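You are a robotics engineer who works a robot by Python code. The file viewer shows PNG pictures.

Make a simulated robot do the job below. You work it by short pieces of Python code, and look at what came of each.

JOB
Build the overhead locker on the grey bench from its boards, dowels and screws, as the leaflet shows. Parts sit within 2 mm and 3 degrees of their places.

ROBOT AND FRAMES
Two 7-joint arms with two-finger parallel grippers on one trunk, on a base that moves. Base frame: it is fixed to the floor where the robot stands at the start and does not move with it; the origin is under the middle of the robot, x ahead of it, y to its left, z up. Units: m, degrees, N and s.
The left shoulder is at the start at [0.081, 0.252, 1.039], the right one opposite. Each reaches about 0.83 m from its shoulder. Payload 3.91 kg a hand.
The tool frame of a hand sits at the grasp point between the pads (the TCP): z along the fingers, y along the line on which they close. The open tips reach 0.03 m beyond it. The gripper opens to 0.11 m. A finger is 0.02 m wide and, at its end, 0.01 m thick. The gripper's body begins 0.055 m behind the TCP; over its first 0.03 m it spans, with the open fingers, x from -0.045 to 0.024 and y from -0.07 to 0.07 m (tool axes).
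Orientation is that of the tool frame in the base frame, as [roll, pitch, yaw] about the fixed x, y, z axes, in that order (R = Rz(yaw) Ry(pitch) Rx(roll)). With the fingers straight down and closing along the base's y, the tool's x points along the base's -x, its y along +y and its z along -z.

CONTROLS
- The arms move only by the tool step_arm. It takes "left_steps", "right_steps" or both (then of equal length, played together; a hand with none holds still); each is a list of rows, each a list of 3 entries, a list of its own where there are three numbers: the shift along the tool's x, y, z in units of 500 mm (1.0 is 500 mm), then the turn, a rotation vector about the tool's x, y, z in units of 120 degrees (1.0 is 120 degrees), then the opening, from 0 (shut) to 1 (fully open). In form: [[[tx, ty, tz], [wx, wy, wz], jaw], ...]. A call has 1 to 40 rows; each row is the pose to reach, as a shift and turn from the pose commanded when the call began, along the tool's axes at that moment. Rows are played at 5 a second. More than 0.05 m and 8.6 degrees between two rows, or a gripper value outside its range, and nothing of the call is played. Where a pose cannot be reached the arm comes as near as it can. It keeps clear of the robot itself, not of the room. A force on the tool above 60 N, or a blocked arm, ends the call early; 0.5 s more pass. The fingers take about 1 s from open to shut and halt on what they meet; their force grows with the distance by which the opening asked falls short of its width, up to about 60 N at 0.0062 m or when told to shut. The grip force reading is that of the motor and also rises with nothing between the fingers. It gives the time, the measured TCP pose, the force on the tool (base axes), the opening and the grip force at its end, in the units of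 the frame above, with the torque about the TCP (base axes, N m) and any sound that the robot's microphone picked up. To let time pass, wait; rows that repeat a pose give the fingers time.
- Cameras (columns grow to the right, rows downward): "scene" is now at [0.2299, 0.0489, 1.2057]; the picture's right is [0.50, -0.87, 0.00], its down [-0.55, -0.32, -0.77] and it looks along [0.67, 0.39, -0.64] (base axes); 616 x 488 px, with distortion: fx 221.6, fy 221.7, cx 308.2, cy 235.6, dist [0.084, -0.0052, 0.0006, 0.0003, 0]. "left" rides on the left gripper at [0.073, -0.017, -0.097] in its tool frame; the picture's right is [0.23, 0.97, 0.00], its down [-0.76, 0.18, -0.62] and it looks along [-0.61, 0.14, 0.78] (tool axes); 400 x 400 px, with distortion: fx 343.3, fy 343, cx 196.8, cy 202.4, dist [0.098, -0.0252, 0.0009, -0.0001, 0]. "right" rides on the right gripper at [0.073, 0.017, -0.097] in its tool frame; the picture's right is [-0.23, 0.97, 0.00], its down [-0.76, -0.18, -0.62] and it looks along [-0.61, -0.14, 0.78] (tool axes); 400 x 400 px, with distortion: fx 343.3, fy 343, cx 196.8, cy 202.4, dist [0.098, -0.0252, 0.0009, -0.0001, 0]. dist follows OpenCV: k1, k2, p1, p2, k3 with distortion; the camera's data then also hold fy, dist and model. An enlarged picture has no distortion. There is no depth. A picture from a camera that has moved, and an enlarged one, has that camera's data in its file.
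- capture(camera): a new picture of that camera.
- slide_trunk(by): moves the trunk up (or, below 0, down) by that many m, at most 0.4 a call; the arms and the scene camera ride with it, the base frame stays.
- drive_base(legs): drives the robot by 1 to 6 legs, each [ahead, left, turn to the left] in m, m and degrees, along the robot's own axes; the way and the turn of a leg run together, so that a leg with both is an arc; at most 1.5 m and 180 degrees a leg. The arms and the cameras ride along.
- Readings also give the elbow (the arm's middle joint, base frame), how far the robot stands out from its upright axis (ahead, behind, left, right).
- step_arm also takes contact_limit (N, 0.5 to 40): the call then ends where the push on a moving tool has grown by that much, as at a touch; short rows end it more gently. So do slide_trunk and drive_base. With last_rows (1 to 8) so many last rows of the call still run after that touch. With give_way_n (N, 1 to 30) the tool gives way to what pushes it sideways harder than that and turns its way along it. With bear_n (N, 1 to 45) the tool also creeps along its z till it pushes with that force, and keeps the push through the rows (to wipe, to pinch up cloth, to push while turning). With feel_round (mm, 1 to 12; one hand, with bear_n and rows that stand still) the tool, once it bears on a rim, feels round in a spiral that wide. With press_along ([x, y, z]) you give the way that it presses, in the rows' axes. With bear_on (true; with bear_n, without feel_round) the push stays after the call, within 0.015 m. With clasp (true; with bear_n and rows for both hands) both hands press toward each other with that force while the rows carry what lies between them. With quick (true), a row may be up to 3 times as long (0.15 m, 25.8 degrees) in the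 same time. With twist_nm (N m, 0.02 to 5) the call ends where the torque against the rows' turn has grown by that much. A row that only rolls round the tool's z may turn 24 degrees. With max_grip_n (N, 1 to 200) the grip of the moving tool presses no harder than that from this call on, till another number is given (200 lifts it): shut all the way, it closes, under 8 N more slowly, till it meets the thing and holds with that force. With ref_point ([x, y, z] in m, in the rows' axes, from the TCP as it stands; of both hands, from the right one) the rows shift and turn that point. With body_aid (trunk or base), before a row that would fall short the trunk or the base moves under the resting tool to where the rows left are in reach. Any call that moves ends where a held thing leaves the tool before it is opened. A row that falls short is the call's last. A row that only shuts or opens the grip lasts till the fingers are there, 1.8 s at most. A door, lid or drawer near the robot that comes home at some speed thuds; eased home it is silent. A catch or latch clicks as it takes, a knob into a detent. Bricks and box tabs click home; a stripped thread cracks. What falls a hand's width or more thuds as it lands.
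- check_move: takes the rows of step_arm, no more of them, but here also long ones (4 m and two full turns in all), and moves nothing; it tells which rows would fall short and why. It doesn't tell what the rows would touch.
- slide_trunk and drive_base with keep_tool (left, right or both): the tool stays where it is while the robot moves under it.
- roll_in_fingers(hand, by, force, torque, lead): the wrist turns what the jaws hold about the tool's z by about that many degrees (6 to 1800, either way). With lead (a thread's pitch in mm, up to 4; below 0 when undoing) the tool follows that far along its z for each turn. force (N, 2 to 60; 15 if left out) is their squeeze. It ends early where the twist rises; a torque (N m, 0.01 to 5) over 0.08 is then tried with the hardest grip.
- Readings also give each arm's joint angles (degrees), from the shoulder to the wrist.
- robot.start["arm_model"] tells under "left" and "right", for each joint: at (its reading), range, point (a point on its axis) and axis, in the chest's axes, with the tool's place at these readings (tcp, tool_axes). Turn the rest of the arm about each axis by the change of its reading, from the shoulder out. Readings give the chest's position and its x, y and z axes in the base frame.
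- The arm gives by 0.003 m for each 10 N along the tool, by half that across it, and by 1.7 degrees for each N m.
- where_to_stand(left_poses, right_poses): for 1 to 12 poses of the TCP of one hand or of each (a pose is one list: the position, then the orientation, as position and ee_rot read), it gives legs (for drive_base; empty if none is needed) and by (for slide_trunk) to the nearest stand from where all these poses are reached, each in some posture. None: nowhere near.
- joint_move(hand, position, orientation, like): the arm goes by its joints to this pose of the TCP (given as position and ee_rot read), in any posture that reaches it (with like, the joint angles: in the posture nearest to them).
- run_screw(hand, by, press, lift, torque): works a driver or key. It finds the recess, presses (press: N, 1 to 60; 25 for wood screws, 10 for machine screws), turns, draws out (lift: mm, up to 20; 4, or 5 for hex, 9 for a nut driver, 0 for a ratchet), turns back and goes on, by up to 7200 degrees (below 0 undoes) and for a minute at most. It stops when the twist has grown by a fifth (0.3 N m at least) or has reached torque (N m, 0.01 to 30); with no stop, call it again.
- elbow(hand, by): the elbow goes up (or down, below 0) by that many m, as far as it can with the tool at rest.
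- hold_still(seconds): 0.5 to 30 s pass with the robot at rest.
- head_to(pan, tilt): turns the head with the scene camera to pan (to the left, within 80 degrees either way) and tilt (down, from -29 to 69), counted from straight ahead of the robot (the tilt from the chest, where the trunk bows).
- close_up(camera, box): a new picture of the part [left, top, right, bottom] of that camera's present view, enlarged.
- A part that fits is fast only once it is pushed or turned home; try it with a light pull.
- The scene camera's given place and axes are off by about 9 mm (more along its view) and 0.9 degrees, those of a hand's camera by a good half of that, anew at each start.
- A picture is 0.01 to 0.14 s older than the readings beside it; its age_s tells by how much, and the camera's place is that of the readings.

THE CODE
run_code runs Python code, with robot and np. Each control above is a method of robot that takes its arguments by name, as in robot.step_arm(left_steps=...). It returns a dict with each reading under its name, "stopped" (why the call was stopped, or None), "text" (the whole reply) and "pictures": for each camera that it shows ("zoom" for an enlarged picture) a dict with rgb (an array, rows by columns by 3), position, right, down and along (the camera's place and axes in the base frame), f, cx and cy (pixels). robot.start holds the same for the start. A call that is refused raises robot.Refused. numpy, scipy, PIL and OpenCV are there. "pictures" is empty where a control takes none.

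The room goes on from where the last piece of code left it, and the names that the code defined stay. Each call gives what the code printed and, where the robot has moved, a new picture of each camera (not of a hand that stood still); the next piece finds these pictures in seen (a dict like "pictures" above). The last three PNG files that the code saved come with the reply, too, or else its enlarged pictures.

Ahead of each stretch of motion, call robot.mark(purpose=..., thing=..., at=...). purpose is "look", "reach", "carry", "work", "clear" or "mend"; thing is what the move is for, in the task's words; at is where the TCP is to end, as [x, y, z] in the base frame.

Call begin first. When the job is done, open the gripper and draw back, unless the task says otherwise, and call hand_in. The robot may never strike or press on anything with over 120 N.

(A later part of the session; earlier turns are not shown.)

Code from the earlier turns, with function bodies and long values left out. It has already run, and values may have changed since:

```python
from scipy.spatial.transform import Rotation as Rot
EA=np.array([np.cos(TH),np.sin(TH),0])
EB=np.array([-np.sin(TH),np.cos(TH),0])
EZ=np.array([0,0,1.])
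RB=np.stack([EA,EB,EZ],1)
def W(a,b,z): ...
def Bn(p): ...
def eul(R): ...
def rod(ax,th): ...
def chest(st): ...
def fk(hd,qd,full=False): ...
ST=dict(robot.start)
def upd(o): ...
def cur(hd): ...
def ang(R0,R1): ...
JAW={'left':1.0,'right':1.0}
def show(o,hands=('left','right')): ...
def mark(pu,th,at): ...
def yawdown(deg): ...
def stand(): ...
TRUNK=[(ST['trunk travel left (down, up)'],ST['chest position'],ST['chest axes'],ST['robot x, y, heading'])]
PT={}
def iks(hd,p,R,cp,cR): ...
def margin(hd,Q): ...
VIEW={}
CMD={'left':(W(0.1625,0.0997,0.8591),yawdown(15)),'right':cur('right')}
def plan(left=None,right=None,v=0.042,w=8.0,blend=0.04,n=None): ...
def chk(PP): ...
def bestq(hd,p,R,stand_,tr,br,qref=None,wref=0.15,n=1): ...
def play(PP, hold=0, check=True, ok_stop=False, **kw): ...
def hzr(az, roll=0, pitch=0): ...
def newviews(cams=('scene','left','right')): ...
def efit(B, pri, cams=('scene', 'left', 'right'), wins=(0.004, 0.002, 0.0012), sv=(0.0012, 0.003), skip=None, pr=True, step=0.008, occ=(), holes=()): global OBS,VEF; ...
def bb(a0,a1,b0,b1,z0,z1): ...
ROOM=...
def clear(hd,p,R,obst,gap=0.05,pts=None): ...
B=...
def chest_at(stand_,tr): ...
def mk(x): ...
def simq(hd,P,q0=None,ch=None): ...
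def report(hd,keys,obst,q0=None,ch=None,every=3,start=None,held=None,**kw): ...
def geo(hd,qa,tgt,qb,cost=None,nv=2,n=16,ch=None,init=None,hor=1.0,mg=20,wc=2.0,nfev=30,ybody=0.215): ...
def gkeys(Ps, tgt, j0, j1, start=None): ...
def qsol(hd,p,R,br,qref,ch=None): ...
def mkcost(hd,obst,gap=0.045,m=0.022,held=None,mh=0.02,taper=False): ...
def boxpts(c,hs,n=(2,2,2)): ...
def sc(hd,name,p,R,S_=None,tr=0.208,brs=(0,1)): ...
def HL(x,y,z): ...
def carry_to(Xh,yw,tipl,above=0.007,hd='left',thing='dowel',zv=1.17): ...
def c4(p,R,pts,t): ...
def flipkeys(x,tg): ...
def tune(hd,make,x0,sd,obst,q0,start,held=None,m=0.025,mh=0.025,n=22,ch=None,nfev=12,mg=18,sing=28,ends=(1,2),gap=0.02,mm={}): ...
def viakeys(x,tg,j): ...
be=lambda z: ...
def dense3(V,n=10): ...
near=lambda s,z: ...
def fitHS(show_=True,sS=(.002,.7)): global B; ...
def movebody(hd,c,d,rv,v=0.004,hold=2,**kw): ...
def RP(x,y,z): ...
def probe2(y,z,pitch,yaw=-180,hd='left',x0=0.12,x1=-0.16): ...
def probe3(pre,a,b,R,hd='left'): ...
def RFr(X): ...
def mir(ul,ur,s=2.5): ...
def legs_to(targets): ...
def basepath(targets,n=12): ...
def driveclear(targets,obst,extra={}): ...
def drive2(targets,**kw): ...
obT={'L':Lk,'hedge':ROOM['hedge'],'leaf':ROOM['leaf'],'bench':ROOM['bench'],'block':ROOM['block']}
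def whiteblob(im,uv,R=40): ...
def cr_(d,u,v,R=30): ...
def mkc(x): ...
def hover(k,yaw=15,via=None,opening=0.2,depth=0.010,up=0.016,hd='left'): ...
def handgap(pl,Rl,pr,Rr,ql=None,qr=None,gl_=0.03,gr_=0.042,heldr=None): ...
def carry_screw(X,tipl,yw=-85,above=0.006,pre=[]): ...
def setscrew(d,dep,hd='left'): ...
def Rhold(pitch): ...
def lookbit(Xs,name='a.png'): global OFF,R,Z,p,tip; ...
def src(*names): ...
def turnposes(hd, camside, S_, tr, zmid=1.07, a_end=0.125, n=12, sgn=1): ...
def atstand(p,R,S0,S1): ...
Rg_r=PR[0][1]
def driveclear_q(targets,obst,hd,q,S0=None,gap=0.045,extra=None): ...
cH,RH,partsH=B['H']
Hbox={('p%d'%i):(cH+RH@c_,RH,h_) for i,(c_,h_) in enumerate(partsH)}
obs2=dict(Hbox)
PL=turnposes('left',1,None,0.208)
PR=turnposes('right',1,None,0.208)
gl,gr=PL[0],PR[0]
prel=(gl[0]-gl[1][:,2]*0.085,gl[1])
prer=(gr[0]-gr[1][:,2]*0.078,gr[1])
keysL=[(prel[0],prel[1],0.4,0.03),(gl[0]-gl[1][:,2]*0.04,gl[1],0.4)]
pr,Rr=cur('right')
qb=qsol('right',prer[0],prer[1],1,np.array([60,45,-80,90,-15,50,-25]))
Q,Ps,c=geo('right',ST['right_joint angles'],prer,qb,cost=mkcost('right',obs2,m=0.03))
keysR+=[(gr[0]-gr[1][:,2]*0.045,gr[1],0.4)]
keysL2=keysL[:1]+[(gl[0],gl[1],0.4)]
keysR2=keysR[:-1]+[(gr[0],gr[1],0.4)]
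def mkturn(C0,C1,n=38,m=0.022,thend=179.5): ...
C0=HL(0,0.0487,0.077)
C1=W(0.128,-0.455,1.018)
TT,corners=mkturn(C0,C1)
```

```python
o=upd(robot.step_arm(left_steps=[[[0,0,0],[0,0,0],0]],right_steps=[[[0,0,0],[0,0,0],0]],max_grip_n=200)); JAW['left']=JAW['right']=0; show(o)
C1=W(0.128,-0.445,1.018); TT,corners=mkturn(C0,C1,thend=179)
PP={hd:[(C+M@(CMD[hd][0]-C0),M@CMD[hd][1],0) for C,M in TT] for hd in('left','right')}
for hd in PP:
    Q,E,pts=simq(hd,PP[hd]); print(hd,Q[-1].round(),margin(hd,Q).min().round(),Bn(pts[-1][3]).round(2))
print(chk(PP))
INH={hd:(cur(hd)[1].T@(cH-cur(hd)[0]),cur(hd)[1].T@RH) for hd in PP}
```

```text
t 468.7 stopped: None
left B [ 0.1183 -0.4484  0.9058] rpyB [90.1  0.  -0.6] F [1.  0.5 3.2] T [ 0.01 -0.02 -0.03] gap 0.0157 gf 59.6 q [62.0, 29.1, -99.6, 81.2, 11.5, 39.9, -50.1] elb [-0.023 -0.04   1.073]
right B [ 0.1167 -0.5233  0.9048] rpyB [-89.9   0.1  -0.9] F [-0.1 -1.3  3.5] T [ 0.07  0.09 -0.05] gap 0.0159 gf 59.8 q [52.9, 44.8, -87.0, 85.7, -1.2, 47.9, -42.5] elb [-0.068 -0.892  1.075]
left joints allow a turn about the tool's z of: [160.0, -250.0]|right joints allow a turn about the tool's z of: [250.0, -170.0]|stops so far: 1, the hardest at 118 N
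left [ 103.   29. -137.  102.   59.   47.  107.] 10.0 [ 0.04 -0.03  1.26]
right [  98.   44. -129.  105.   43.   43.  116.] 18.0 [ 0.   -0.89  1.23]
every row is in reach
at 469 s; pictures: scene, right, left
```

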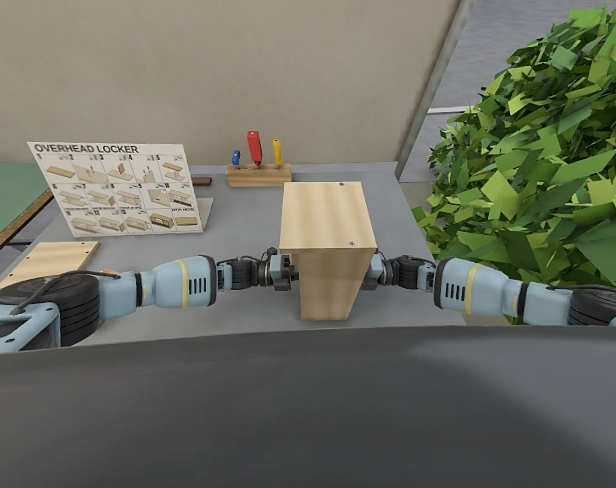

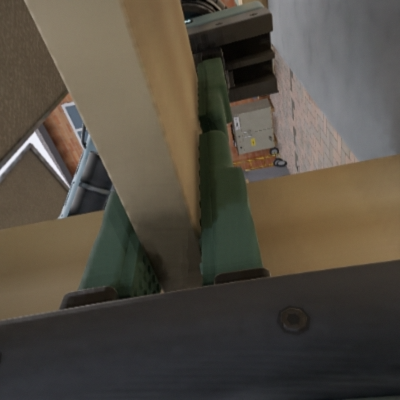

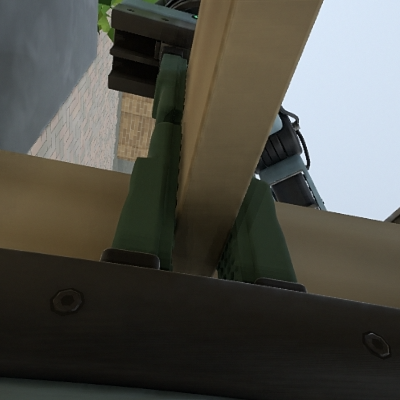

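```python
mark('carry','locker, turned over onto its left side',PP['right'][-1][0])
o=play(PP,hold=1)
for hd in PP:
    p,R=cur(hd); print(hd,Bn(p+R@INH[hd][0]).round(4),eul(RB.T@R@INH[hd][1]).round(2))
```

```text
t 476.6 stopped: None
left B [ 0.1276 -0.4231  1.0405] rpyB [-90.3   1.9 179.1] F [-1.2  1.9 -7.5] T [-0.03 -0.02 -0.21] gap 0.0157 gf 60.2 q [97.0, 33.4, -127.0, 101.7, 48.5, 40.7, 112.4] elb [ 0.025 -0.011  1.23 ]
right B [ 0.1277 -0.4974  1.041 ] rpyB [ 89.8   1.9 179.3] F [ 1.  -1.1 -7.6] T [-0.07 -0.01  0.12] gap 0.0158 gf 60.1 q [96.5, 45.0, -127.1, 105.2, 40.7, 42.5, 116.2] elb [-0.002 -0.896  1.226]
left joints allow a turn about the tool's z of: [360.0, -70.0]|right joints allow a turn about the tool's z of: [60.0, -360.0]|stops so far: 1, the hardest at 118 N
 err mm [-0.7 -3.1 -1.1] deg [ 0.22 -0.86 -0.22]
 err mm [ 0.3 -2.4 -0.5] deg [ 0.12 -0.86 -0.02]
left [ 0.0522 -0.4441  0.9903] [88.05 -0.33 89.18]
right [ 0.0529 -0.4434  0.9901] [87.96 -0.24 89.08]
at 477 s; pictures: scene, right, left
```

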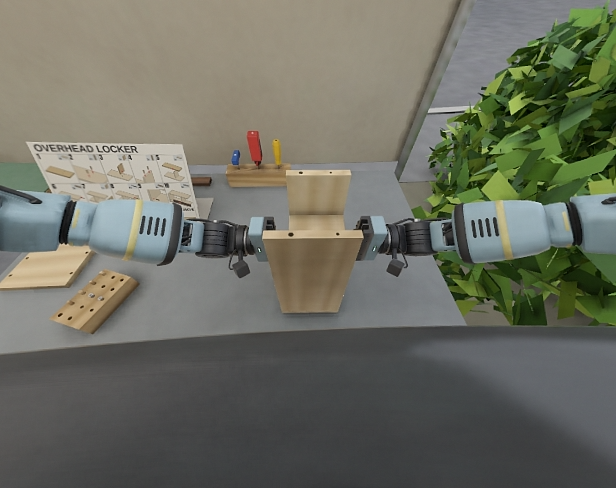

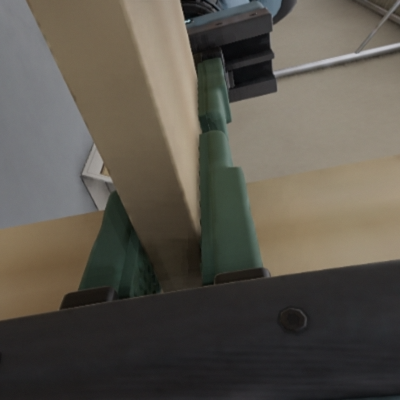

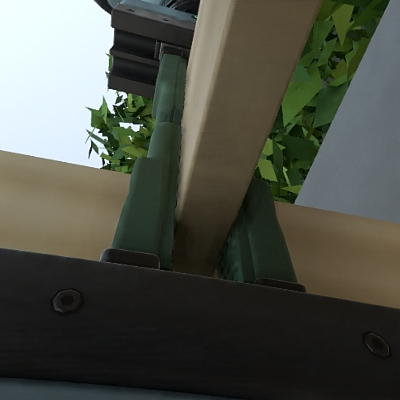

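```python
p,R=cur('right'); B['H']=(p+R@INH['right'][0],R@INH['right'][1],partsH)
newviews(); B.update(efit({'H':B['H']},{'H':(.002,.8)},wins=(0.004,0.002,0.001)))
cH,RH,_=B['H']; rv=np.cross(RH[:,1],EZ); print('level by',np.degrees(rv@RB).round(2))
M=Rot.from_rotvec(rv).as_matrix(); Cc=HL(0,0.0487,0.077); dz=(0.779+0.0487+0.1903)-Cc[2]; print(dz)
mark('carry','locker, set down on its left side',CMD['right'][0]+EZ*dz)
def tgt(hd,dz_): return (Cc+EZ*dz_+M@(CMD[hd][0]-Cc),M@CMD[hd][1])
o=play(plan(left=[tgt('left',dz+0.008),tgt('left',dz-0.0015)],right=[tgt('right',dz+0.008),tgt('right',dz-0.0015)],v=0.005,w=1.0,blend=0.002),hold=1,check=False)
```

```text
H moved [-0.8 -1.1 -0.1] [-0.05  0.38  0.02] -> [ 0.0522 -0.4445  0.9901] [88.34 -0.18 89.1 ] sd [0.87 1.02 0.69]
n {'scene': 240, 'left': 24, 'right': 24} med res mm 0.075 grow -0.13 {'scene': ([-0.5, -0.1, 0.1], [0.04, -0.07, -0.07]), 'left': ([0.8, 0.5, 0.0], [-0.06, 0.09, 0.09]), 'right': ([-0.1, -0.0, -0.1], [0.0, 0.02, 0.0])}
level by [-0.15  1.66  0.  ]
-0.022971541284681152
t 478.6 stopped: None
left B [ 0.129  -0.4215  1.0179] rpyB [-90.    0.2 179.1] F [-0.5  4.1 -0.2] T [-0.    0.03 -0.3 ] gap 0.0157 gf 60.1 q [94.1, 32.0, -127.6, 98.5, 47.8, 42.7, 113.1] elb [ 0.023 -0.018  1.218]
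right B [ 0.1279 -0.497   1.0175] rpyB [ 89.9   0.3 179.2] F [ 4.2 -0.2 -3. ] T [-0.21  0.07  0.05] gap 0.0158 gf 59.7 q [93.4, 43.5, -127.1, 102.3, 40.8, 43.9, 116.0] elb [ 0.001 -0.891  1.216]
left joints allow a turn about the tool's z of: [360.0, -70.0]|right joints allow a turn about the tool's z of: [60.0, -360.0]|stops so far: 1, the hardest at 118 N
 err mm [ 0.7 -1.5  0.8] deg [ 0.09 -0.82 -0.23]
 err mm [ 0.5 -2.1  0.3] deg [ 0.19 -0.92 -0.13]
at 479 s; pictures: scene, right, left, 1542_zoom.png, 1543_zoom.png, 1544_zoom.png
```

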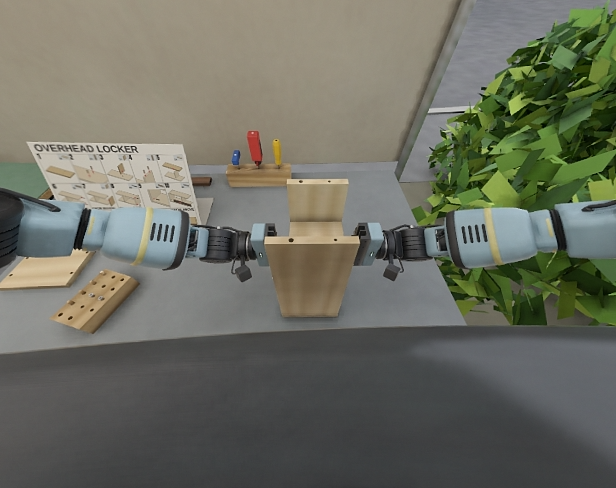

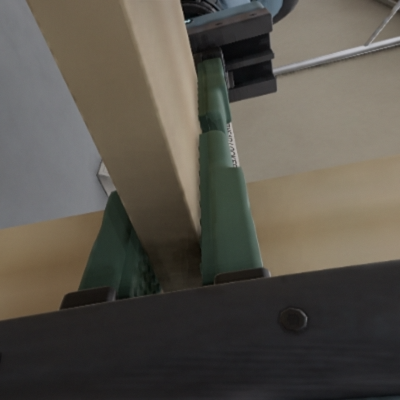

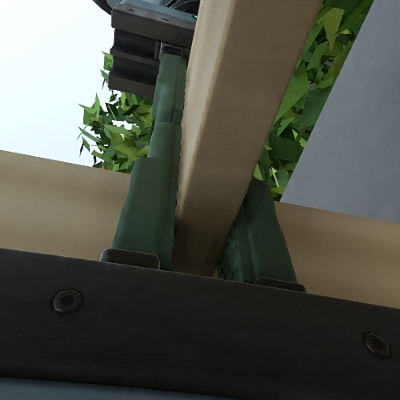

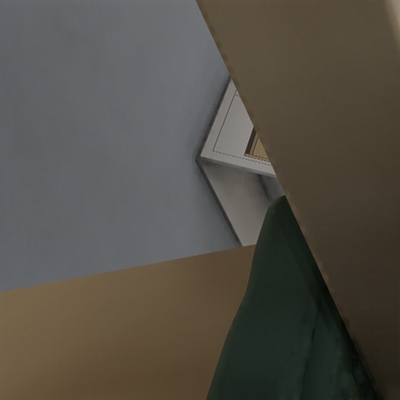

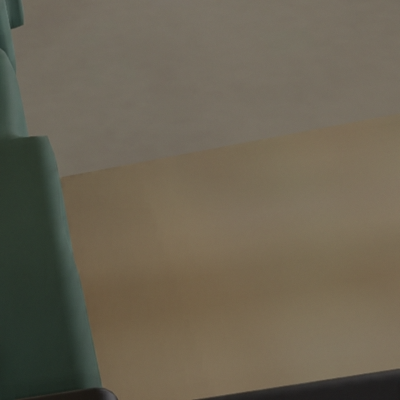

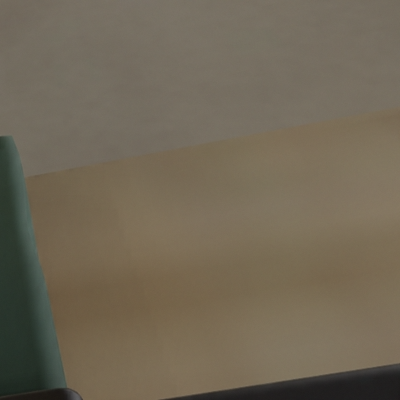

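```python
p,R=cur('right'); B['H']=(p+R@INH['right'][0],R@INH['right'][1],partsH)
newviews(('scene',)); B.update(efit({'H':B['H']},{'H':([.002,.002,.001],.5)},cams=('scene',),wins=(0.004,0.002,0.001)))
print({k:Bn(v).round(4).tolist() for k,v in PT.items()})
print([ (k,(Bn(ROOM[k][0])-ROOM[k][2]).round(3).tolist()+(Bn(ROOM[k][0])+ROOM[k][2]).round(3).tolist()) for k in ROOM])
for S1 in [(-0.146,-0.09,55),(-0.146,-0.03,55),(-0.146,0.0,55),(-0.14,0.02,65),(-0.17,-0.0,45)]:
  for pit in (40,50):
    for roll in (0,180):
        Rp=hzr(90,roll,pit); pp=W(0.667,0.03,0.786)-Rp[:,2]*0.012; out=''
        for br in (0,1):
            q,m=bestq('right',pp,Rp,np.array(S1),0.208,br); out+=' | m%d %s'%(m,None if q is None else q.round().astype(int).tolist())
        print(S1,pit,roll,out)
```

```text
H moved [-0.1 -0.   0.1] [-0.09  0.32  0.03] -> [ 0.0518 -0.4431  0.9687] [89.87 -0.03 89.  ] sd [1.32 1.38 0.81]
n {'scene': 244} med res mm 0.07 grow -0.1 {'scene': ([0.0, 0.0, -0.1], [0.01, -0.04, -0.0])}
{'dFL': [0.2587, -0.0542, 0.795], 'dFR': [0.2607, -0.1832, 0.7951], 'dNR': [0.1232, -0.1854, 0.795], 'dNL': [0.1212, -0.0565, 0.7951], 'bFL': [0.2485, -0.243, 0.7951], 'bFR': [0.256, -0.5902, 0.7951], 'bNR': [0.0963, -0.5932, 0.795], 'bNL': [0.0892, -0.2459, 0.795], 'hbf': [0.2234, -0.465, 0.795], 'hbn': [0.1534, -0.4665, 0.795], 'rFL': [0.4526, -0.4404, 0.795], 'rFR': [0.4555, -0.6107, 0.7951], 'rNR': [0.2954, -0.6127, 0.795], 'rNL': [0.2928, -0.4426, 0.7951], 'hrr': [0.4453, -0.4816, 0.795], 'hrbd': [0.4079, -0.449, 0.795], 'hrbs': [0.3329, -0.45, 0.7951], 'hrtd': [0.395, -0.6035, 0.7951], 'hrts': [0.335, -0.6043, 0.7951], 'tFL': [0.6013, -0.2908, 0.7951], 'tFR': [0.6073, -0.6377, 0.7951], 'tNR': [0.4788, -0.6394, 0.795], 'lFR': [0.3266, 0.2701, 0.795], 'lNR': [0.1666, 0.2706, 0.7951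], 'hlr': [0.3187, 0.3113, 0.7951], 'hlbd': [0.2817, 0.2784, 0.7951], 'hlbs': [0.2067, 0.2787, 0.795], 'tNL': [0.4719, -0.2926, 0.7951], 'lFL': [0.3264, 0.4388, 0.7951], 'lNL': [0.1661, 0.4386, 0.7951], 'hltd': [0.2668, 0.4321, 0.795], 'hlts': [0.2069, 0.4326, 0.7951], 'D00': [0.0692, 0.1985, 0.8387], 'D01': [0.0976, 0.1878, 0.8385], 'D02': [0.1247, 0.1766, 0.8391], 'D03': [0.1526, 0.1656, 0.8398], 'D04': [0.1814, 0.1561, 0.8385], 'D10': [0.058, 0.1687, 0.8402], 'S11': [0.086, 0.1589, 0.834], 'S12': [0.1142, 0.1484, 0.8339], 'D13': [0.1425, 0.1378, 0.8395], 'D14': [0.1714, 0.1279, 0.8375], 'S21': [0.0757, 0.1304, 0.8344], 'S22': [0.1037, 0.1198, 0.8347], 'D23': [0.1321, 0.1095, 0.8396], 'D24': [0.1606, 0.0993, 0.8388], 'K0': [0.06, 0.2169, 0.8237], 'K1': [0.2002, 0.1648, 0.8251], 'K2': [0.1687, 0.0797, 0.826], 'K3': [0.0292, 0.1319, 0.8252]}
[('bench', [-0.006, -0.89, 0.753, 0.78, 0.5, 0.779]), ('leaf', [0.37, -0.055, 0.78, 0.45, 0.37, 1.075]), ('rack', [0.64, -0.38, 0.78, 0.715, -0.1, 0.846]), ('tools', [0.655, -0.345, 0.84, 0.7, -0.13, 1.003]), ('block', [0.03, 0.08, 0.78, 0.2, 0.22, 0.84]), ('hedge', [0.0, -1.3, 0.0, 0.8, -0.96, 1.3]), ('torso', [-0.5, -0.62, 0.85, -0.15, -0.28, 1.45])]
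(-0.146, -0.09, 55) 40 0  | m-99 None | m-99 None
(-0.146, -0.09, 55) 40 180  | m-99 None | m-99 None
(-0.146, -0.09, 55) 50 0  | m-99 None | m-99 None
(-0.146, -0.09, 55) 50 180  | m-99 None | m-99 None
(-0.146, -0.03, 55) 40 0  | m-99 None | m-99 None
(-0.146, -0.03, 55) 40 180  | m-99 None | m-99 None
(-0.146, -0.03, 55) 50 0  | m-99 None | m-99 None
(-0.146, -0.03, 55) 50 180  | m-99 None | m-99 None
(-0.146, 0.0, 55) 40 0  | m-99 None | m-99 None
(-0.146, 0.0, 55) 40 180  | m-99 None | m-99 None
(-0.146, 0.0, 55) 50 0  | m-99 None | m-99 None
(-0.146, 0.0, 55) 50 180  | m-99 None | m-99 None
(-0.14, 0.02, 65) 40 0  | m-99 None | m-99 None
(-0.14, 0.02, 65) 40 180  | m-99 None | m-99 None
(-0.14, 0.02, 65) 50 0  | m-99 None | m-99 None
(-0.14, 0.02, 65) 50 180  | m-99 None | m-99 None
(-0.17, -0.0, 45) 40 0  | m-99 None | m-99 None
(-0.17, -0.0, 45) 40 180  | m-99 None | m-99 None
(-0.17, -0.0, 45) 50 0  | m-99 None | m-99 None
(-0.17, -0.0, 45) 50 180  | m-99 None | m-99 None
at 479 s; pictures: 1550_zoom.png, 1551_zoom.png, 1552_zoom.png
```

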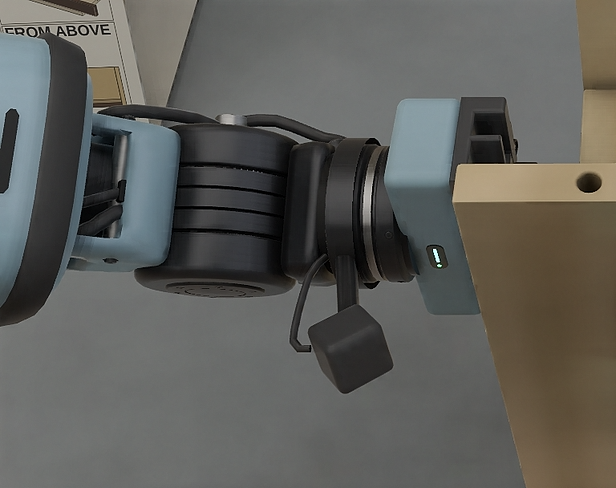

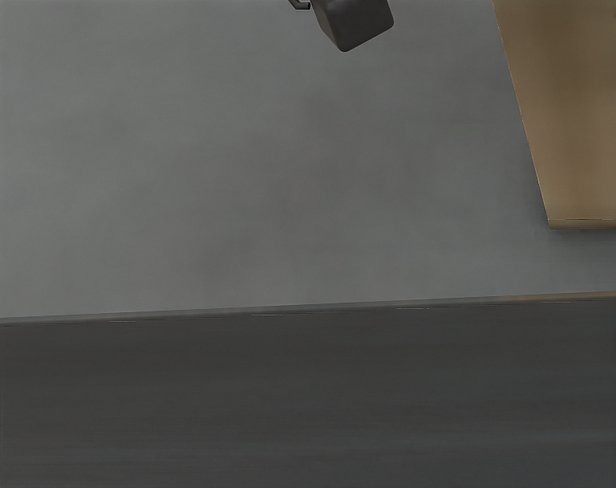

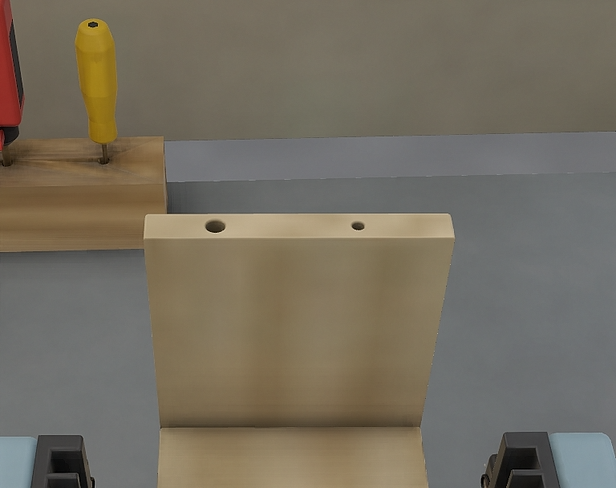

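```python
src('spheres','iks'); print(len(TRUNK),[(t[0],np.round(t[3],2).tolist()) for t in TRUNK[::6]])
obK={'leaf':ROOM['leaf'],'rack':ROOM['rack'],'key':bb(0.655,0.72,-0.165,-0.14,0.84,0.95),'drv':bb(0.64,0.70,-0.265,-0.215,0.84,1.012),'yel':bb(0.66,0.695,-0.343,-0.307,0.84,0.99),'foot':bb(0.37,0.565,-0.055,0.37,0.77,0.785),'wall':bb(0.80,1.0,-1,1,0,2),'L':bb(0.04,0.215,-0.525,-0.36,0.78,1.145)}
out=[]
for S1 in [(-0.146,-0.09,55),(-0.146,-0.03,55),(-0.146,0.03,55),(-0.146,0.09,55),(-0.13,0.02,35),(-0.13,0.08,35)]:
  for tr in (0.12,0.06,0.0):
    ch=chest_at(np.array(S1),tr)
    for pit in (60,75,90):
     for bg in (0.02,0.06):
      for roll in (0,180):
        Rp=hzr(90,roll,pit); pp=W(0.667,bg,0.783)-Rp[:,2]*0.027
        r=iks('right',pp,Rp,*ch)
        if r is None: continue
        Q,el,w=r; best=(-9,)
        for br in (0,1):
            for q in Q[0,br][::3]:
                m=margin('right',q)
                if m<8: continue
                pts=ch[0]+fk('right',q,True)[2]@ch[1].T; c=min(clear('right',pp,Rp,obK,0.07,pts).values()); s=min(c,0.05)*1000+min(m,30)*0.5
                if s>best[0]: best=(s,round(c,3),round(m),br,q.round().astype(int).tolist())
        if best[0]>0: out.append((best,S1,tr,pit,bg,roll))
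out.sort(key=lambda x:-x[0][0])
for x in out[:22]: print(x[0][1:],x[1:])
```

```text
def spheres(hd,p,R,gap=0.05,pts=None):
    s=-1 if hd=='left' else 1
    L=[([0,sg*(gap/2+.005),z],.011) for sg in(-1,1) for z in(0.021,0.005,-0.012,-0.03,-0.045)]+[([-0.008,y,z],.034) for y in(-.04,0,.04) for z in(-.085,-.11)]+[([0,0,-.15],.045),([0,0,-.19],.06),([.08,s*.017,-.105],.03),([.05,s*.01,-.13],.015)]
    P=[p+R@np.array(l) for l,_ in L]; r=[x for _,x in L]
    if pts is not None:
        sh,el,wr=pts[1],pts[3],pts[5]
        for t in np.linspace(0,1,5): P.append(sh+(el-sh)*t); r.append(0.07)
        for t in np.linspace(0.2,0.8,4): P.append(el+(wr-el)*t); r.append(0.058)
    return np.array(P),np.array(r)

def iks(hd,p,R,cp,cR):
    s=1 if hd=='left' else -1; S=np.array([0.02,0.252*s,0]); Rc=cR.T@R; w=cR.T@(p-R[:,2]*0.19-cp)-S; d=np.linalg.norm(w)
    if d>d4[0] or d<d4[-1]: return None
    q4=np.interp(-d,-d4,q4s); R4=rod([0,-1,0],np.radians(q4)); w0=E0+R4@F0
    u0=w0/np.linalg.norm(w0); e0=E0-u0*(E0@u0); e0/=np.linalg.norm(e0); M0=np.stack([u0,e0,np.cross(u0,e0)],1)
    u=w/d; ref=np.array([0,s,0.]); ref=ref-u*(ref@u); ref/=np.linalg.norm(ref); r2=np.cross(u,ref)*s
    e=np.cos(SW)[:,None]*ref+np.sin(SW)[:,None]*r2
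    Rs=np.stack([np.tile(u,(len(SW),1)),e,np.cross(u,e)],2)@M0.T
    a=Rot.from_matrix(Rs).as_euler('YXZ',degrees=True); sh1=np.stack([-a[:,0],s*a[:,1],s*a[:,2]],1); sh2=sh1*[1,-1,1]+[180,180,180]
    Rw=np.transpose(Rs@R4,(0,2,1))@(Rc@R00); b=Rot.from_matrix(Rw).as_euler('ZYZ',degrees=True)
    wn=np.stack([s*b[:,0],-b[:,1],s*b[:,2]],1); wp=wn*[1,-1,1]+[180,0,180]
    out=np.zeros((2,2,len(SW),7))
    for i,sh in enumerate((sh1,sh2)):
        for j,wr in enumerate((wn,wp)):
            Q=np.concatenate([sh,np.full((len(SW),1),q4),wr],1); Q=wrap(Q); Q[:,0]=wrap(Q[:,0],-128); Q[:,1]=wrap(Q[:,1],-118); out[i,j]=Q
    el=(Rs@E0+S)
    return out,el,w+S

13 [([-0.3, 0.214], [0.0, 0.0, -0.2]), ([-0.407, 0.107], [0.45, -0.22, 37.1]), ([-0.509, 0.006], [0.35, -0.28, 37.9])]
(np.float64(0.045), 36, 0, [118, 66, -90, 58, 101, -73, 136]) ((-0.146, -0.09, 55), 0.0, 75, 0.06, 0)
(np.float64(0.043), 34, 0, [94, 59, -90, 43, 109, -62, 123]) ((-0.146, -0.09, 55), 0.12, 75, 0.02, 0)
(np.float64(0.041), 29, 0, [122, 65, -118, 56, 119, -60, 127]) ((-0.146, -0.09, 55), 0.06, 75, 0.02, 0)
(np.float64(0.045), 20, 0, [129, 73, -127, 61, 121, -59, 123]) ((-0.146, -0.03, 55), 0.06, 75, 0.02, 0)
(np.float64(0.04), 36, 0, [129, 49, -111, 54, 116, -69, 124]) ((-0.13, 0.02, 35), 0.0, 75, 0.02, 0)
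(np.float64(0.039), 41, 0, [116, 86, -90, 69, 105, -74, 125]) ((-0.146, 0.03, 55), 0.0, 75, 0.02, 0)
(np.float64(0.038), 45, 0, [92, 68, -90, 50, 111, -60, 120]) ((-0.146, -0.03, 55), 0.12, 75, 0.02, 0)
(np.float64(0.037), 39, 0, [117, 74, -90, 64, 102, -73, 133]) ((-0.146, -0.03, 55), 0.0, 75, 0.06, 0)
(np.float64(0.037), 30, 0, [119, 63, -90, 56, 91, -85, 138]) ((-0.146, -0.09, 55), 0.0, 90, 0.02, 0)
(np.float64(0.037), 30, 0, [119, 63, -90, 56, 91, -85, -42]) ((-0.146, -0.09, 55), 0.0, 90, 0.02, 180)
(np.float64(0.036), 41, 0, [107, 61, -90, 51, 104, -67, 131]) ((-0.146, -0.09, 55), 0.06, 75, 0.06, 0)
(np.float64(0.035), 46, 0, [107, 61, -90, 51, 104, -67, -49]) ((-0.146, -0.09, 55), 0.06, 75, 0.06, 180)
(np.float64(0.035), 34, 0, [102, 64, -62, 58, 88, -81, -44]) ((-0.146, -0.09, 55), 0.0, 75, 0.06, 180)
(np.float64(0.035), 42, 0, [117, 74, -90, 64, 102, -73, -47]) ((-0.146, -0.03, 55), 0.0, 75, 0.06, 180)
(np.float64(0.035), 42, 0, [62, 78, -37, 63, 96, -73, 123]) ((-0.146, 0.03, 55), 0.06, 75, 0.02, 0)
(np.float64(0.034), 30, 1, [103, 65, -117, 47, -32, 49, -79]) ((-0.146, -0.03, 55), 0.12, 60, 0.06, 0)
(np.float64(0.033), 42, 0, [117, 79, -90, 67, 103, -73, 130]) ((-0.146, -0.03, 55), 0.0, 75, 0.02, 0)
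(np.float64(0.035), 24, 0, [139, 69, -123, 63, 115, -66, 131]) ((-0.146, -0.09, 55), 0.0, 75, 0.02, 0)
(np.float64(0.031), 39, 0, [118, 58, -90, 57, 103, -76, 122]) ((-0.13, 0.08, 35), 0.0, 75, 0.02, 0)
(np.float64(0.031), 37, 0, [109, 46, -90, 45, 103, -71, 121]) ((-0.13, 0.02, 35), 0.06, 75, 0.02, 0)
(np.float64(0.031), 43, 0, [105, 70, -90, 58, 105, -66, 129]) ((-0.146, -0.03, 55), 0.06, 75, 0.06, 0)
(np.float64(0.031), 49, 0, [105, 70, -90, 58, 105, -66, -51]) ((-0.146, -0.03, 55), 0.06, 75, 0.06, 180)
at 479 s; pictures: none, as the robot has not moved
```

```python
cpos=np.array([0.073,-0.017,-0.097]); cr=np.array([0.23,0.97,0.0]); cd=np.array([-0.76,0.18,-0.62]); ca=np.array([-0.61,0.14,0.78])
import cv2
def tool_on_x(u,v,x=0.01):
    n=cv2.undistortPoints(np.array([[[u,v]]],float),np.array([[343.3,0,196.8],[0,343,202.4],[0,0,1]]),np.array([0.098,-0.0252,0.0009,-0.0001,0])).ravel(); d=ca+n[0]*cr+n[1]*cd; return cpos+d*(x-cpos[0])/d[0]
for uv in [(143,118),(122,116),(113,128),(107,148),(90,150),(75,195),(52,238),(108,258)]: print(uv,(tool_on_x(*uv)*1e3).round(1))
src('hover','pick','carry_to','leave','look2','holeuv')
```

```text
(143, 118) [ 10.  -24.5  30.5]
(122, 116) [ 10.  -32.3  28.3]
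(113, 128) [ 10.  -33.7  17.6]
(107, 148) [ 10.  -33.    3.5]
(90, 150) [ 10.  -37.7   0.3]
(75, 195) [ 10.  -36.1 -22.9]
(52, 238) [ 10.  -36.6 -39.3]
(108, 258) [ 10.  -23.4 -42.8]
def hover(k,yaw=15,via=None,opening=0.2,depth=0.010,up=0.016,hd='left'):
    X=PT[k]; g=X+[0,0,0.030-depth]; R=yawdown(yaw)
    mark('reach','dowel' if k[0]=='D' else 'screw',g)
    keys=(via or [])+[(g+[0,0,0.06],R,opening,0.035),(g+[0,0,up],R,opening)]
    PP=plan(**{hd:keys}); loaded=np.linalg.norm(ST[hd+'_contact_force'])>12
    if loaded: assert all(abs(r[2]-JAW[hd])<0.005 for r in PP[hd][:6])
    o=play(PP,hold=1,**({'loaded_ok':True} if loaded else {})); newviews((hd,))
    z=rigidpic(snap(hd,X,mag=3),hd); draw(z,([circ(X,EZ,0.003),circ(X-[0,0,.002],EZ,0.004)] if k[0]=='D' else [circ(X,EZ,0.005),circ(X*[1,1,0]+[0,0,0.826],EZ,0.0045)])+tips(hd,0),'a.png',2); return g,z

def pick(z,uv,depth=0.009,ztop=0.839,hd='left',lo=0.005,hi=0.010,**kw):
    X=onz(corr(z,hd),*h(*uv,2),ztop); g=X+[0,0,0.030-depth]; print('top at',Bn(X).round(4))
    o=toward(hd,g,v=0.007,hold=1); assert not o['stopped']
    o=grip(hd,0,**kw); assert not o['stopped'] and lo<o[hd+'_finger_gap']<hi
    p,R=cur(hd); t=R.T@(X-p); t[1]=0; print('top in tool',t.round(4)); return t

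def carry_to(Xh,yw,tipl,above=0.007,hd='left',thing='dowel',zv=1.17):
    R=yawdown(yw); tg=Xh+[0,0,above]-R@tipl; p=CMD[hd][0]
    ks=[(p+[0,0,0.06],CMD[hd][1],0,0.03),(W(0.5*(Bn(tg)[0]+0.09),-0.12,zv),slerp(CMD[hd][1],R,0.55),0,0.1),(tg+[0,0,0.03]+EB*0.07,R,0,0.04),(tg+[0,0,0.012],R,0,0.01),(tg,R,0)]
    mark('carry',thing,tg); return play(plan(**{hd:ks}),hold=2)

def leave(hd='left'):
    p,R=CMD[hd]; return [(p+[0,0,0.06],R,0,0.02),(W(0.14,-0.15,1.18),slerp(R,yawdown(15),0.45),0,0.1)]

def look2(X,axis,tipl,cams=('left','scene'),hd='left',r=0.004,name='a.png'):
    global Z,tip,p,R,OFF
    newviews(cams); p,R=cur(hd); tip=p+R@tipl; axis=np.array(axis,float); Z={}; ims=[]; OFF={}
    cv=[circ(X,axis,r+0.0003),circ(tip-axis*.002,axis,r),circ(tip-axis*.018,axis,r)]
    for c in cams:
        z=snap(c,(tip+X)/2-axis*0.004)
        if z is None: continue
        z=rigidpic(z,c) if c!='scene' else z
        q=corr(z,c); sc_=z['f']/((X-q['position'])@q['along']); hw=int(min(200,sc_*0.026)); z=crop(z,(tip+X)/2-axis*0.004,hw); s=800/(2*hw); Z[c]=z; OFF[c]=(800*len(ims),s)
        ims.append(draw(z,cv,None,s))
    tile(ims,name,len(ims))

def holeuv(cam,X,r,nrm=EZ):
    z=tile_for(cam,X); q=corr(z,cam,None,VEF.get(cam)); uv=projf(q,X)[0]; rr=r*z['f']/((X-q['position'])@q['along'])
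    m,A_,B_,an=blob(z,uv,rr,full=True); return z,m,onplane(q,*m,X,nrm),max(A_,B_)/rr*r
at 479 s; pictures: none, as the robot has not moved
```

```python
cH,RH,_=B['H']
Hbox={('p%d'%i):(cH+RH@c_,RH,h_) for i,(c_,h_) in enumerate(partsH)}
obs2=dict(Hbox); obs2.update({'hedge':obT['hedge'],'bench':obT['bench'],'block':bb(0.03,0.2,0.08,0.22,0.78,0.84),'leaf':ROOM['leaf']})
Xrh=HL(0.073,-0.1743,0.033); print('hole',Bn(Xrh).round(4),'cam',Bn(VIEW['scene']['position']).round(3),'stand',stand())
yL=np.degrees(np.arctan2(RH[:,0]@EB,RH[:,0]@EA)); print(yL)
PIT=50; cross=np.array([-0.01,0,0.027]); R9=hzr(yL-180,0,PIT)
p9=Xrh+EZ*(0.0195-0.010)-R9@cross
print({k:round(v,3) for k,v in clear('left',p9,R9,obs2,0.014).items()})
for bS in (-0.27,-0.30,-0.33):
    S1=np.array([-0.27,bS,0]); sc('left','s9 %.2f'%bS,p9,R9,S1)
    for yw in (0,180): sc('left',' s10 yaw %d'%yw,HL(0.073,0.1743,0.033)-EZ*0.0,yawdown(yw),S1)
    for az in (-50,-25): Rp=hzr(az,0,PIT); sc('left',' pick az %d'%az,PT['D01']-EZ*0.010-Rp@cross,Rp,S1)
```

```text
hole [ 0.0864 -0.3706  0.7945] cam [-0.165 -0.434  1.419] stand [-0.2693 -0.4334  1.2   ]
89.0013778107303
{'p0': np.float64(0.002), 'p1': np.float64(0.031), 'p2': np.float64(0.073), 'p3': np.float64(0.009), 'hedge': np.float64(0.574), 'bench': np.float64(0.025), 'block': np.float64(0.287), 'leaf': np.float64(0.276)}
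s9 -0.27:  | b0 m30 [34, 8, -54, 89, 50, -66, 139] | b1 m35 [43, 13, -67, 89, -123, 57, -33]
 s10 yaw 0:  | b0 m14 [111, -3, -90, 88, 103, -90, 91] | b1 m14 [111, -3, -90, 88, -77, 90, -89]
 s10 yaw 180:  | b0 m14 [111, -3, -90, 88, 103, -90, -89] | b1 m14 [111, -3, -90, 88, -77, 90, 91]
 pick az -50:  | b0 m35 [-1, 36, 22, 93, 74, -79, 113] | b1 m35 [-1, 36, 22, 93, -106, 79, -67]
 pick az -25:  | b0 m36 [-2, 19, 32, 105, 53, -78, 132] | b1 m36 [-2, 19, 32, 105, -127, 78, -48]
s9 -0.30:  | b0 m33 [33, 12, -53, 93, 52, -67, 138] | b1 m35 [33, 12, -53, 93, -128, 67, -42]
 s10 yaw 0:  | b0 m25 [115, 3, -94, 94, 106, -86, 91] | b1 m25 [115, 3, -94, 94, -74, 86, -89]
 s10 yaw 180:  | b0 m25 [115, 3, -94, 94, 106, -86, -89] | b1 m25 [115, 3, -94, 94, -74, 86, 91]
 pick az -50:  | b0 m38 [-2, 42, 20, 88, 80, -77, 110] | b1 m38 [-2, 42, 20, 88, -100, 77, -70]
 pick az -25:  | b0 m36 [-1, 22, 34, 101, 56, -78, 129] | b1 m36 [-1, 22, 34, 101, -124, 78, -51]
s9 -0.33:  | b0 m36 [29, 14, -47, 96, 52, -70, 134] | b1 m36 [29, 14, -47, 96, -128, 70, -46]
 s10 yaw 0:  | b0 m30 [119, 7, -98, 99, 109, -82, 89] | b1 m30 [119, 7, -98, 99, -71, 82, -91]
 s10 yaw 180:  | b0 m30 [119, 7, -98, 99, 109, -82, -91] | b1 m30 [119, 7, -98, 99, -71, 82, 89]
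 pick az -50:  | b0 m37 [0, 44, 21, 82, 83, -78, 105] | b1 m37 [0, 44, 21, 82, -97, 78, -75]
 pick az -25:  | b0 m36 [0, 25, 36, 96, 59, -79, 126] | b1 m36 [0, 25, 36, 96, -121, 79, -54]
at 479 s; pictures: none, as the robot has not moved
```

```python
S9=np.array([-0.27,-0.25,-10]); Sx=stand()
Rpk=hzr(-40,0,PIT); gpk=PT['D01']-EZ*0.010-Rpk@cross
sc('left','pick',gpk,Rpk,S9); sc('left','s9',p9,R9,S9)
pre=atstand(gpk+EZ*0.09-Rpk[:,2]*0.0,Rpk,S9,Sx); print(Bn(pre[0]))
pl,Rl=cur('left'); backl=pl-Rl[:,2]*0.095
Qb,_,_=simq('left',plan(left=[(backl,Rl)])['left']); print(Qb[-1].round())
qb=qsol('left',pre[0],pre[1],0,np.array([20,30,0,105,70,-75,125])); print(qb.round())
Q,Ps,c=geo('left',Qb[-1],pre,qb,cost=mkcost('left',obs2,m=0.025)); print(c)
keysL=[(backl,Rl,0.4,0.02)]+gkeys(Ps,pre,0.4,0.2,(backl,Rl)); QL=report('left',keysL,obs2,start=(pl,Rl,0.4))
pr,Rr=cur('right'); backr=pr-Rr[:,2]*0.085
Qb,_,_=simq('right',plan(right=[(backr,Rr)])['right']); print(Qb[-1].round())
tgr=(W(Sx[0]+0.40,Sx[1]-0.17,1.25),rod(EA,np.radians(-70))@Rg_r); qb=qsol('right',*tgr,1,np.array([133,44,-106,107,-55,74,57]))
Q,Ps,c=geo('right',Qb[-1],tgr,qb,cost=mkcost('right',obs2,m=0.025)); print(c)
keysR=[(backr,Rr,0.4,0.02)]+gkeys(Ps,tgr,0.4,0.5,(backr,Rr)); QR=report('right',keysR,obs2,start=(pr,Rr,0.4))
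driveclear_q([S9],obs2,'right',QR[-1]); driveclear_q([S9],obs2,'left',QL[-1])
```

```text
pick:  | b0 m37 [-16, 24, 40, 106, 68, -77, 122] | b1 m37 [-16, 24, 40, 106, -112, 77, -58]
s9:  | b0 m29 [26, 9, -44, 95, 43, -69, 142] | b1 m35 [41, 20, -65, 95, -128, 55, -23]
[-0.0022  0.0721  0.9456]
[  99.   42. -135.   98.   40.   53.  118.]
[-15.  27.  48. 118.  71. -88. 132.]
0.7336378620954508
   0 [94, 33, -128, 99, 47, 44, 113] elb [0.02, -0.01, 1.22] tcp [0.13, -0.41, 1.02] 
   3 [100, 44, -133, 102, 45, 46, 115] elb [-0.01, 0.04, 1.24] tcp [0.14, -0.33, 1.03] 
   6 [94, 53, -108, 121, 76, 10, 91] elb [-0.05, 0.07, 1.23] tcp [0.15, -0.36, 1.11] 
   9 [90, 54, -91, 125, 106, 12, 78] elb [-0.05, 0.07, 1.22] tcp [0.16, -0.38, 1.22] 
   12 [84, 59, -83, 125, 106, 24, 92] elb [-0.08, 0.1, 1.21] tcp [0.19, -0.31, 1.27] 
   15 [77, 70, -81, 124, 110, 35, 105] elb [-0.13, 0.12, 1.21] tcp [0.22, -0.2, 1.26] 
   18 [71, 80, -83, 123, 114, 40, 115] elb [-0.19, 0.14, 1.22] tcp [0.22, -0.09, 1.2] 
   21 [66, 90, -87, 122, 117, 37, 123] elb [-0.24, 0.15, 1.24] tcp [0.19, -0.01, 1.11] 
   24 [61, 99, -91, 120, 117, 24, 130] elb [-0.29, 0.15, 1.27] tcp [0.13, 0.05, 1.03] 
   27 [82, 107, -111, 119, 96, -5, 149] elb [-0.34, 0.15, 1.27] tcp [0.05, 0.07, 0.97] err 9
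   30 [86, 111, -113, 118, 112, -23, 131] elb [-0.36, 0.14, 1.26] tcp [-0.0, 0.07, 0.95] 
rows 31 margin 13.0 maxstep 22.0 maxerr 9.3 {'p0': (0.026, 0), 'p1': (0.008, 1), 'p2': (0.025, 6)}
[  98.   52. -134.  100.   33.   54.  121.]
1.1801930143605246
   0 [94, 44, -128, 102, 40, 45, 116] elb [0.0, -0.9, 1.22] tcp [0.13, -0.51, 1.02] 
   3 [100, 50, -134, 98, 29, 58, 122] elb [-0.02, -0.92, 1.24] tcp [0.13, -0.57, 1.03] 
   6 [107, 42, -132, 92, 19, 68, 121] elb [0.01, -0.89, 1.28] tcp [0.14, -0.55, 1.08] 
   9 [114, 34, -130, 85, 9, 79, 119] elb [0.03, -0.84, 1.32] tcp [0.14, -0.53, 1.13] 
   12 [122, 26, -129, 79, -2, 89, 116] elb [0.04, -0.8, 1.36] tcp [0.14, -0.53, 1.17] 
   15 [130, 19, -127, 75, -13, 98, 111] elb [0.03, -0.76, 1.41] tcp [0.15, -0.53, 1.22] 
   18 [135, 23, -125, 82, -25, 92, 98] elb [0.01, -0.79, 1.43] tcp [0.15, -0.55, 1.23] 
   21 [133, 39, -122, 99, -29, 74, 85] elb [-0.02, -0.87, 1.4] tcp [0.13, -0.56, 1.19] 
   24 [132, 50, -118, 111, -35, 64, 71] elb [-0.05, -0.92, 1.37] tcp [0.11, -0.58, 1.19] 
   27 [137, 50, -115, 111, -44, 69, 60] elb [-0.06, -0.92, 1.39] tcp [0.12, -0.59, 1.22] 
   30 [141, 48, -114, 109, -50, 73, 54] elb [-0.06, -0.91, 1.41] tcp [0.13, -0.6, 1.25] 
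rows 31 margin 13.0 maxstep 6.0 maxerr 0.0 {'p0': (0.042, 9), 'p1': (0.007, 5), 'p2': (0.011, 11), 'hedge': (-0.027, 2)}
{'p0': (0.072, [-0.27, -0.25, -10.0]), 'hedge': (0.079, [-0.27, -0.42, 0.27])}
{'block': (0.079, [-0.27, -0.25, -10.0])}
at 479 s; pictures: none, as the robot has not moved
```

```python
Qb,_,_=simq('left',plan(left=[(backl,Rl)])['left']); qbl=Qb[-1]
for az,dz_ in ((-40,0.09),(-20,0.09)):
    Rpk=hzr(az,0,PIT); gpk=PT['D01']-EZ*0.010-Rpk@cross; pre=atstand(gpk+EZ*dz_,Rpk,S9,Sx)
    cp,cR=chest(ST); r=iks('left',pre[0],pre[1],cp,cR); Q=r[0][0,0]; m=margin('left',Q); print(az,[ (q.round().astype(int).tolist(),int(mm)) for q,mm in zip(Q,m) if mm>10][::4])
print(qbl.round())
# right: by hand
for mid in [(0.15,-0.61,1.16,35),(0.17,-0.60,1.18,45)]:
    keysR=[(backr,Rr,0.4,0.02),(W(*mid[:3]),hzr(90,-90+30,mid[3]) ,0.45,0.08),(tgr[0],tgr[1],0.5)]
    print(ang(Rr,hzr(90,-90,0)),ang(Rr,hzr(90,90,0)),ang(tgr[1],hzr(90,90,70)))
    QR=report('right',keysR,obs2,start=(pr,Rr,0.4))
```

```text
-40 [([-2, 17, 54, 118, 60, -105, 125], 10), ([-15, 27, 48, 118, 71, -88, 132], 26), ([-29, 38, 44, 118, 79, -71, 137], 34), ([-46, 50, 44, 118, 88, -54, 139], 20), ([150, 50, 136, 118, -96, -40, 4], 11), ([134, 38, 136, 118, -86, -58, 4], 11), ([120, 27, 132, 118, -78, -75, 6], 15), ([106, 17, 126, 118, -69, -92, 11], 21)]
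-20 [([5, 5, 59, 126, 44, -104, 133], 10), ([-10, 15, 51, 126, 53, -90, 145], 24), ([-23, 26, 45, 126, 60, -75, 156], 16), ([153, 51, 136, 126, -65, -39, -10], 11), ([122, 26, 135, 126, -61, -72, 10], 12), ([109, 15, 129, 126, -55, -88, 20], 17), ([95, 5, 121, 126, -46, -102, 32], 12)]
[  99.   42. -135.   98.   40.   53.  118.]
0.8599880659069278 179.69930929908745 0.467438092278197
   0 [94, 44, -128, 102, 40, 45, 116] elb [0.0, -0.9, 1.22] tcp [0.13, -0.51, 1.02] 
   3 [107, 54, -139, 105, 31, 48, 131] elb [-0.04, -0.94, 1.27] tcp [0.13, -0.59, 1.04] 
   6 [128, 56, -144, 112, 15, 36, 170] elb [-0.06, -0.95, 1.33] tcp [0.14, -0.6, 1.11] err 19
   9 [134, 55, -145, 124, 37, 14, 170] elb [-0.07, -0.94, 1.36] tcp [0.15, -0.61, 1.16] err 93
   12 [139, 55, -145, 131, 64, -3, 170] elb [-0.08, -0.94, 1.37] tcp [0.15, -0.61, 1.18] err 95
   15 [155, 54, -145, 121, 143, -33, 123] elb [-0.11, -0.94, 1.42] tcp [0.14, -0.61, 1.2] err 7
   18 [160, 49, -146, 121, 140, -36, 153] elb [-0.12, -0.92, 1.45] tcp [0.14, -0.61, 1.21] 
   21 [161, 42, -146, 116, 147, -44, 170] elb [-0.11, -0.89, 1.47] tcp [0.14, -0.61, 1.22] err 16
   24 [157, 37, -147, 104, 161, -56, 171] elb [-0.09, -0.87, 1.48] tcp [0.13, -0.6, 1.24] err 74
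   27 [154, 36, -147, 97, 164, -65, 172] elb [-0.07, -0.86, 1.47] tcp [0.13, -0.6, 1.25] err 135
   28 [153, 36, -147, 96, 164, -65, 172] elb [-0.07, -0.86, 1.47] tcp [0.13, -0.6, 1.25] err 140
rows 29 margin 0.0 maxstep 75.0 maxerr 140.2 {'p0': (0.056, 0), 'p1': (0.008, 1), 'p2': (0.05, 7), 'hedge': (-0.027, 2)}
0.8599880659069278 179.69930929908745 0.467438092278197
   0 [94, 44, -128, 102, 40, 45, 116] elb [0.0, -0.9, 1.22] tcp [0.13, -0.51, 1.02] 
   3 [107, 54, -138, 105, 32, 47, 130] elb [-0.04, -0.94, 1.27] tcp [0.13, -0.58, 1.04] 
   6 [130, 52, -147, 112, 19, 34, 165] elb [-0.05, -0.93, 1.35] tcp [0.15, -0.59, 1.11] err 19
   9 [136, 48, -147, 121, 39, 13, 165] elb [-0.05, -0.92, 1.38] tcp [0.16, -0.6, 1.17] err 103
   12 [143, 46, -147, 128, 65, -4, 168] elb [-0.06, -0.91, 1.41] tcp [0.16, -0.6, 1.19] err 113
   15 [154, 47, -143, 115, 148, -40, 113] elb [-0.09, -0.91, 1.44] tcp [0.16, -0.6, 1.2] err 17
   18 [159, 43, -146, 116, 147, -41, 140] elb [-0.1, -0.9, 1.46] tcp [0.15, -0.6, 1.21] 
   21 [162, 40, -147, 115, 147, -44, 165] elb [-0.11, -0.88, 1.48] tcp [0.14, -0.6, 1.23] 
   24 [159, 36, -147, 105, 159, -55, 169] elb [-0.09, -0.86, 1.49] tcp [0.14, -0.6, 1.24] err 51
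   27 [154, 36, -147, 97, 163, -63, 171] elb [-0.07, -0.86, 1.47] tcp [0.13, -0.6, 1.25] err 125
   29 [153, 37, -147, 96, 163, -65, 172] elb [-0.07, -0.87, 1.47] tcp [0.13, -0.6, 1.25] err 143
rows 30 margin 0.0 maxstep 84.0 maxerr 142.6 {'p0': (0.056, 0), 'p1': (0.008, 1), 'p2': (0.035, 7), 'hedge': (-0.027, 2)}
at 479 s; pictures: none, as the robot has not moved
```

```python
for az in (-40,-20,0,20):
    Rpk=hzr(az,0,PIT); gpk=PT['D01']-EZ*0.010-Rpk@cross
    cp,cR=chest(ST); r=iks('left',gpk,Rpk,cp,cR); Q=r[0][0,0]; m=margin('left',Q); print(az,[ (q.round().astype(int).tolist(),int(mm)) for q,mm in zip(Q,m) if mm>10 and q[2]<60][::4])
for mid in [(0.15,-0.59,1.12,25,-150),(0.16,-0.59,1.15,35,-170)]:
    keysR=[(backr+EB*0.012,Rr,0.4,0.015),(W(*mid[:3]),hzr(90,mid[4],mid[3]) ,0.45,0.08),(W(0.14,-0.58,1.25),tgr[1],0.5)]
    QR=report('right',keysR,obs2,start=(pr,Rr,0.4))
```

```text
-40 [([32, 27, 60, 62, 32, -104, 82], 10), ([23, 33, 47, 62, 50, -97, 91], 18), ([15, 40, 34, 62, 68, -88, 96], 27), ([8, 49, 21, 62, 84, -78, 99], 37), ([4, 58, 7, 62, 101, -67, 98], 48), ([5, 68, -11, 62, 120, -57, 94], 43), ([20, 77, -42, 62, 143, -49, 85], 21)]
-20 [([23, 21, 58, 77, 38, -94, 104], 21), ([13, 28, 46, 77, 53, -84, 113], 30), ([3, 37, 35, 77, 67, -73, 120], 41), ([-5, 48, 24, 77, 81, -61, 124], 48), ([-11, 59, 13, 77, 96, -48, 124], 48), ([-14, 71, 0, 77, 116, -36, 119], 48), ([-1, 83, -29, 77, 145, -26, 102], 18)]
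0 [([19, 14, 57, 88, 32, -84, 123], 31), ([8, 22, 46, 88, 44, -75, 135], 37), ([-1, 33, 35, 88, 54, -64, 145], 26), ([-10, 44, 26, 88, 64, -52, 154], 18), ([-18, 57, 17, 88, 72, -38, 161], 10)]
20 [([21, 5, 58, 96, 17, -77, 139], 28), ([10, 14, 46, 96, 26, -71, 154], 17), ([-17, 54, 15, 96, 41, -42, -157], 15), ([-22, 68, 5, 96, 38, -32, -137], 34), ([-18, 82, -13, 96, 26, -23, -109], 47)]
   0 [94, 44, -128, 102, 40, 45, 116] elb [0.0, -0.9, 1.22] tcp [0.13, -0.51, 1.02] 
   3 [102, 52, -134, 102, 29, 51, 118] elb [-0.03, -0.93, 1.25] tcp [0.13, -0.57, 1.03] 
   6 [113, 54, -136, 105, 18, 45, 113] elb [-0.04, -0.94, 1.29] tcp [0.14, -0.58, 1.07] 
   9 [123, 54, -137, 108, 6, 43, 108] elb [-0.05, -0.94, 1.32] tcp [0.15, -0.59, 1.11] 
   12 [130, 52, -137, 107, -5, 47, 101] elb [-0.05, -0.93, 1.35] tcp [0.15, -0.59, 1.14] 
   15 [133, 49, -134, 104, -13, 55, 91] elb [-0.05, -0.92, 1.37] tcp [0.15, -0.59, 1.16] 
   18 [137, 45, -131, 102, -22, 61, 81] elb [-0.04, -0.9, 1.4] tcp [0.14, -0.58, 1.19] 
   21 [141, 43, -128, 103, -30, 65, 70] elb [-0.05, -0.89, 1.42] tcp [0.14, -0.58, 1.21] 
   24 [145, 41, -125, 105, -39, 67, 58] elb [-0.05, -0.88, 1.44] tcp [0.14, -0.58, 1.24] 
   27 [147, 41, -123, 107, -44, 68, 51] elb [-0.06, -0.88, 1.45] tcp [0.14, -0.58, 1.25] 
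rows 28 margin 10.0 maxstep 4.0 maxerr 0.0 {'p0': (0.056, 0), 'p1': (0.008, 1), 'p2': (0.034, 15), 'hedge': (-0.028, 3)}
   0 [94, 44, -128, 102, 40, 45, 116] elb [0.0, -0.9, 1.22] tcp [0.13, -0.51, 1.02] 
   3 [102, 52, -134, 101, 29, 51, 118] elb [-0.03, -0.93, 1.25] tcp [0.13, -0.57, 1.03] 
   6 [113, 52, -136, 103, 17, 48, 114] elb [-0.03, -0.93, 1.29] tcp [0.14, -0.58, 1.07] 
   9 [124, 52, -138, 106, 5, 45, 110] elb [-0.04, -0.93, 1.33] tcp [0.15, -0.58, 1.11] 
   12 [133, 51, -138, 107, -7, 44, 104] elb [-0.05, -0.93, 1.36] tcp [0.16, -0.59, 1.14] 
   15 [138, 49, -137, 106, -16, 49, 95] elb [-0.06, -0.92, 1.39] tcp [0.16, -0.59, 1.17] 
   18 [140, 46, -133, 104, -23, 56, 83] elb [-0.05, -0.9, 1.41] tcp [0.15, -0.59, 1.19] 
   21 [143, 43, -129, 104, -31, 62, 71] elb [-0.05, -0.89, 1.42] tcp [0.15, -0.58, 1.21] 
   24 [146, 41, -126, 105, -38, 66, 58] elb [-0.06, -0.88, 1.44] tcp [0.14, -0.58, 1.24] 
   27 [148, 41, -124, 107, -43, 67, 50] elb [-0.06, -0.88, 1.45] tcp [0.14, -0.58, 1.25] 
rows 28 margin 9.0 maxstep 4.0 maxerr 0.0 {'p0': (0.056, 0), 'p1': (0.008, 1), 'p2': (0.034, 14), 'hedge': (-0.028, 3)}
at 479 s; pictures: none, as the robot has not moved
```

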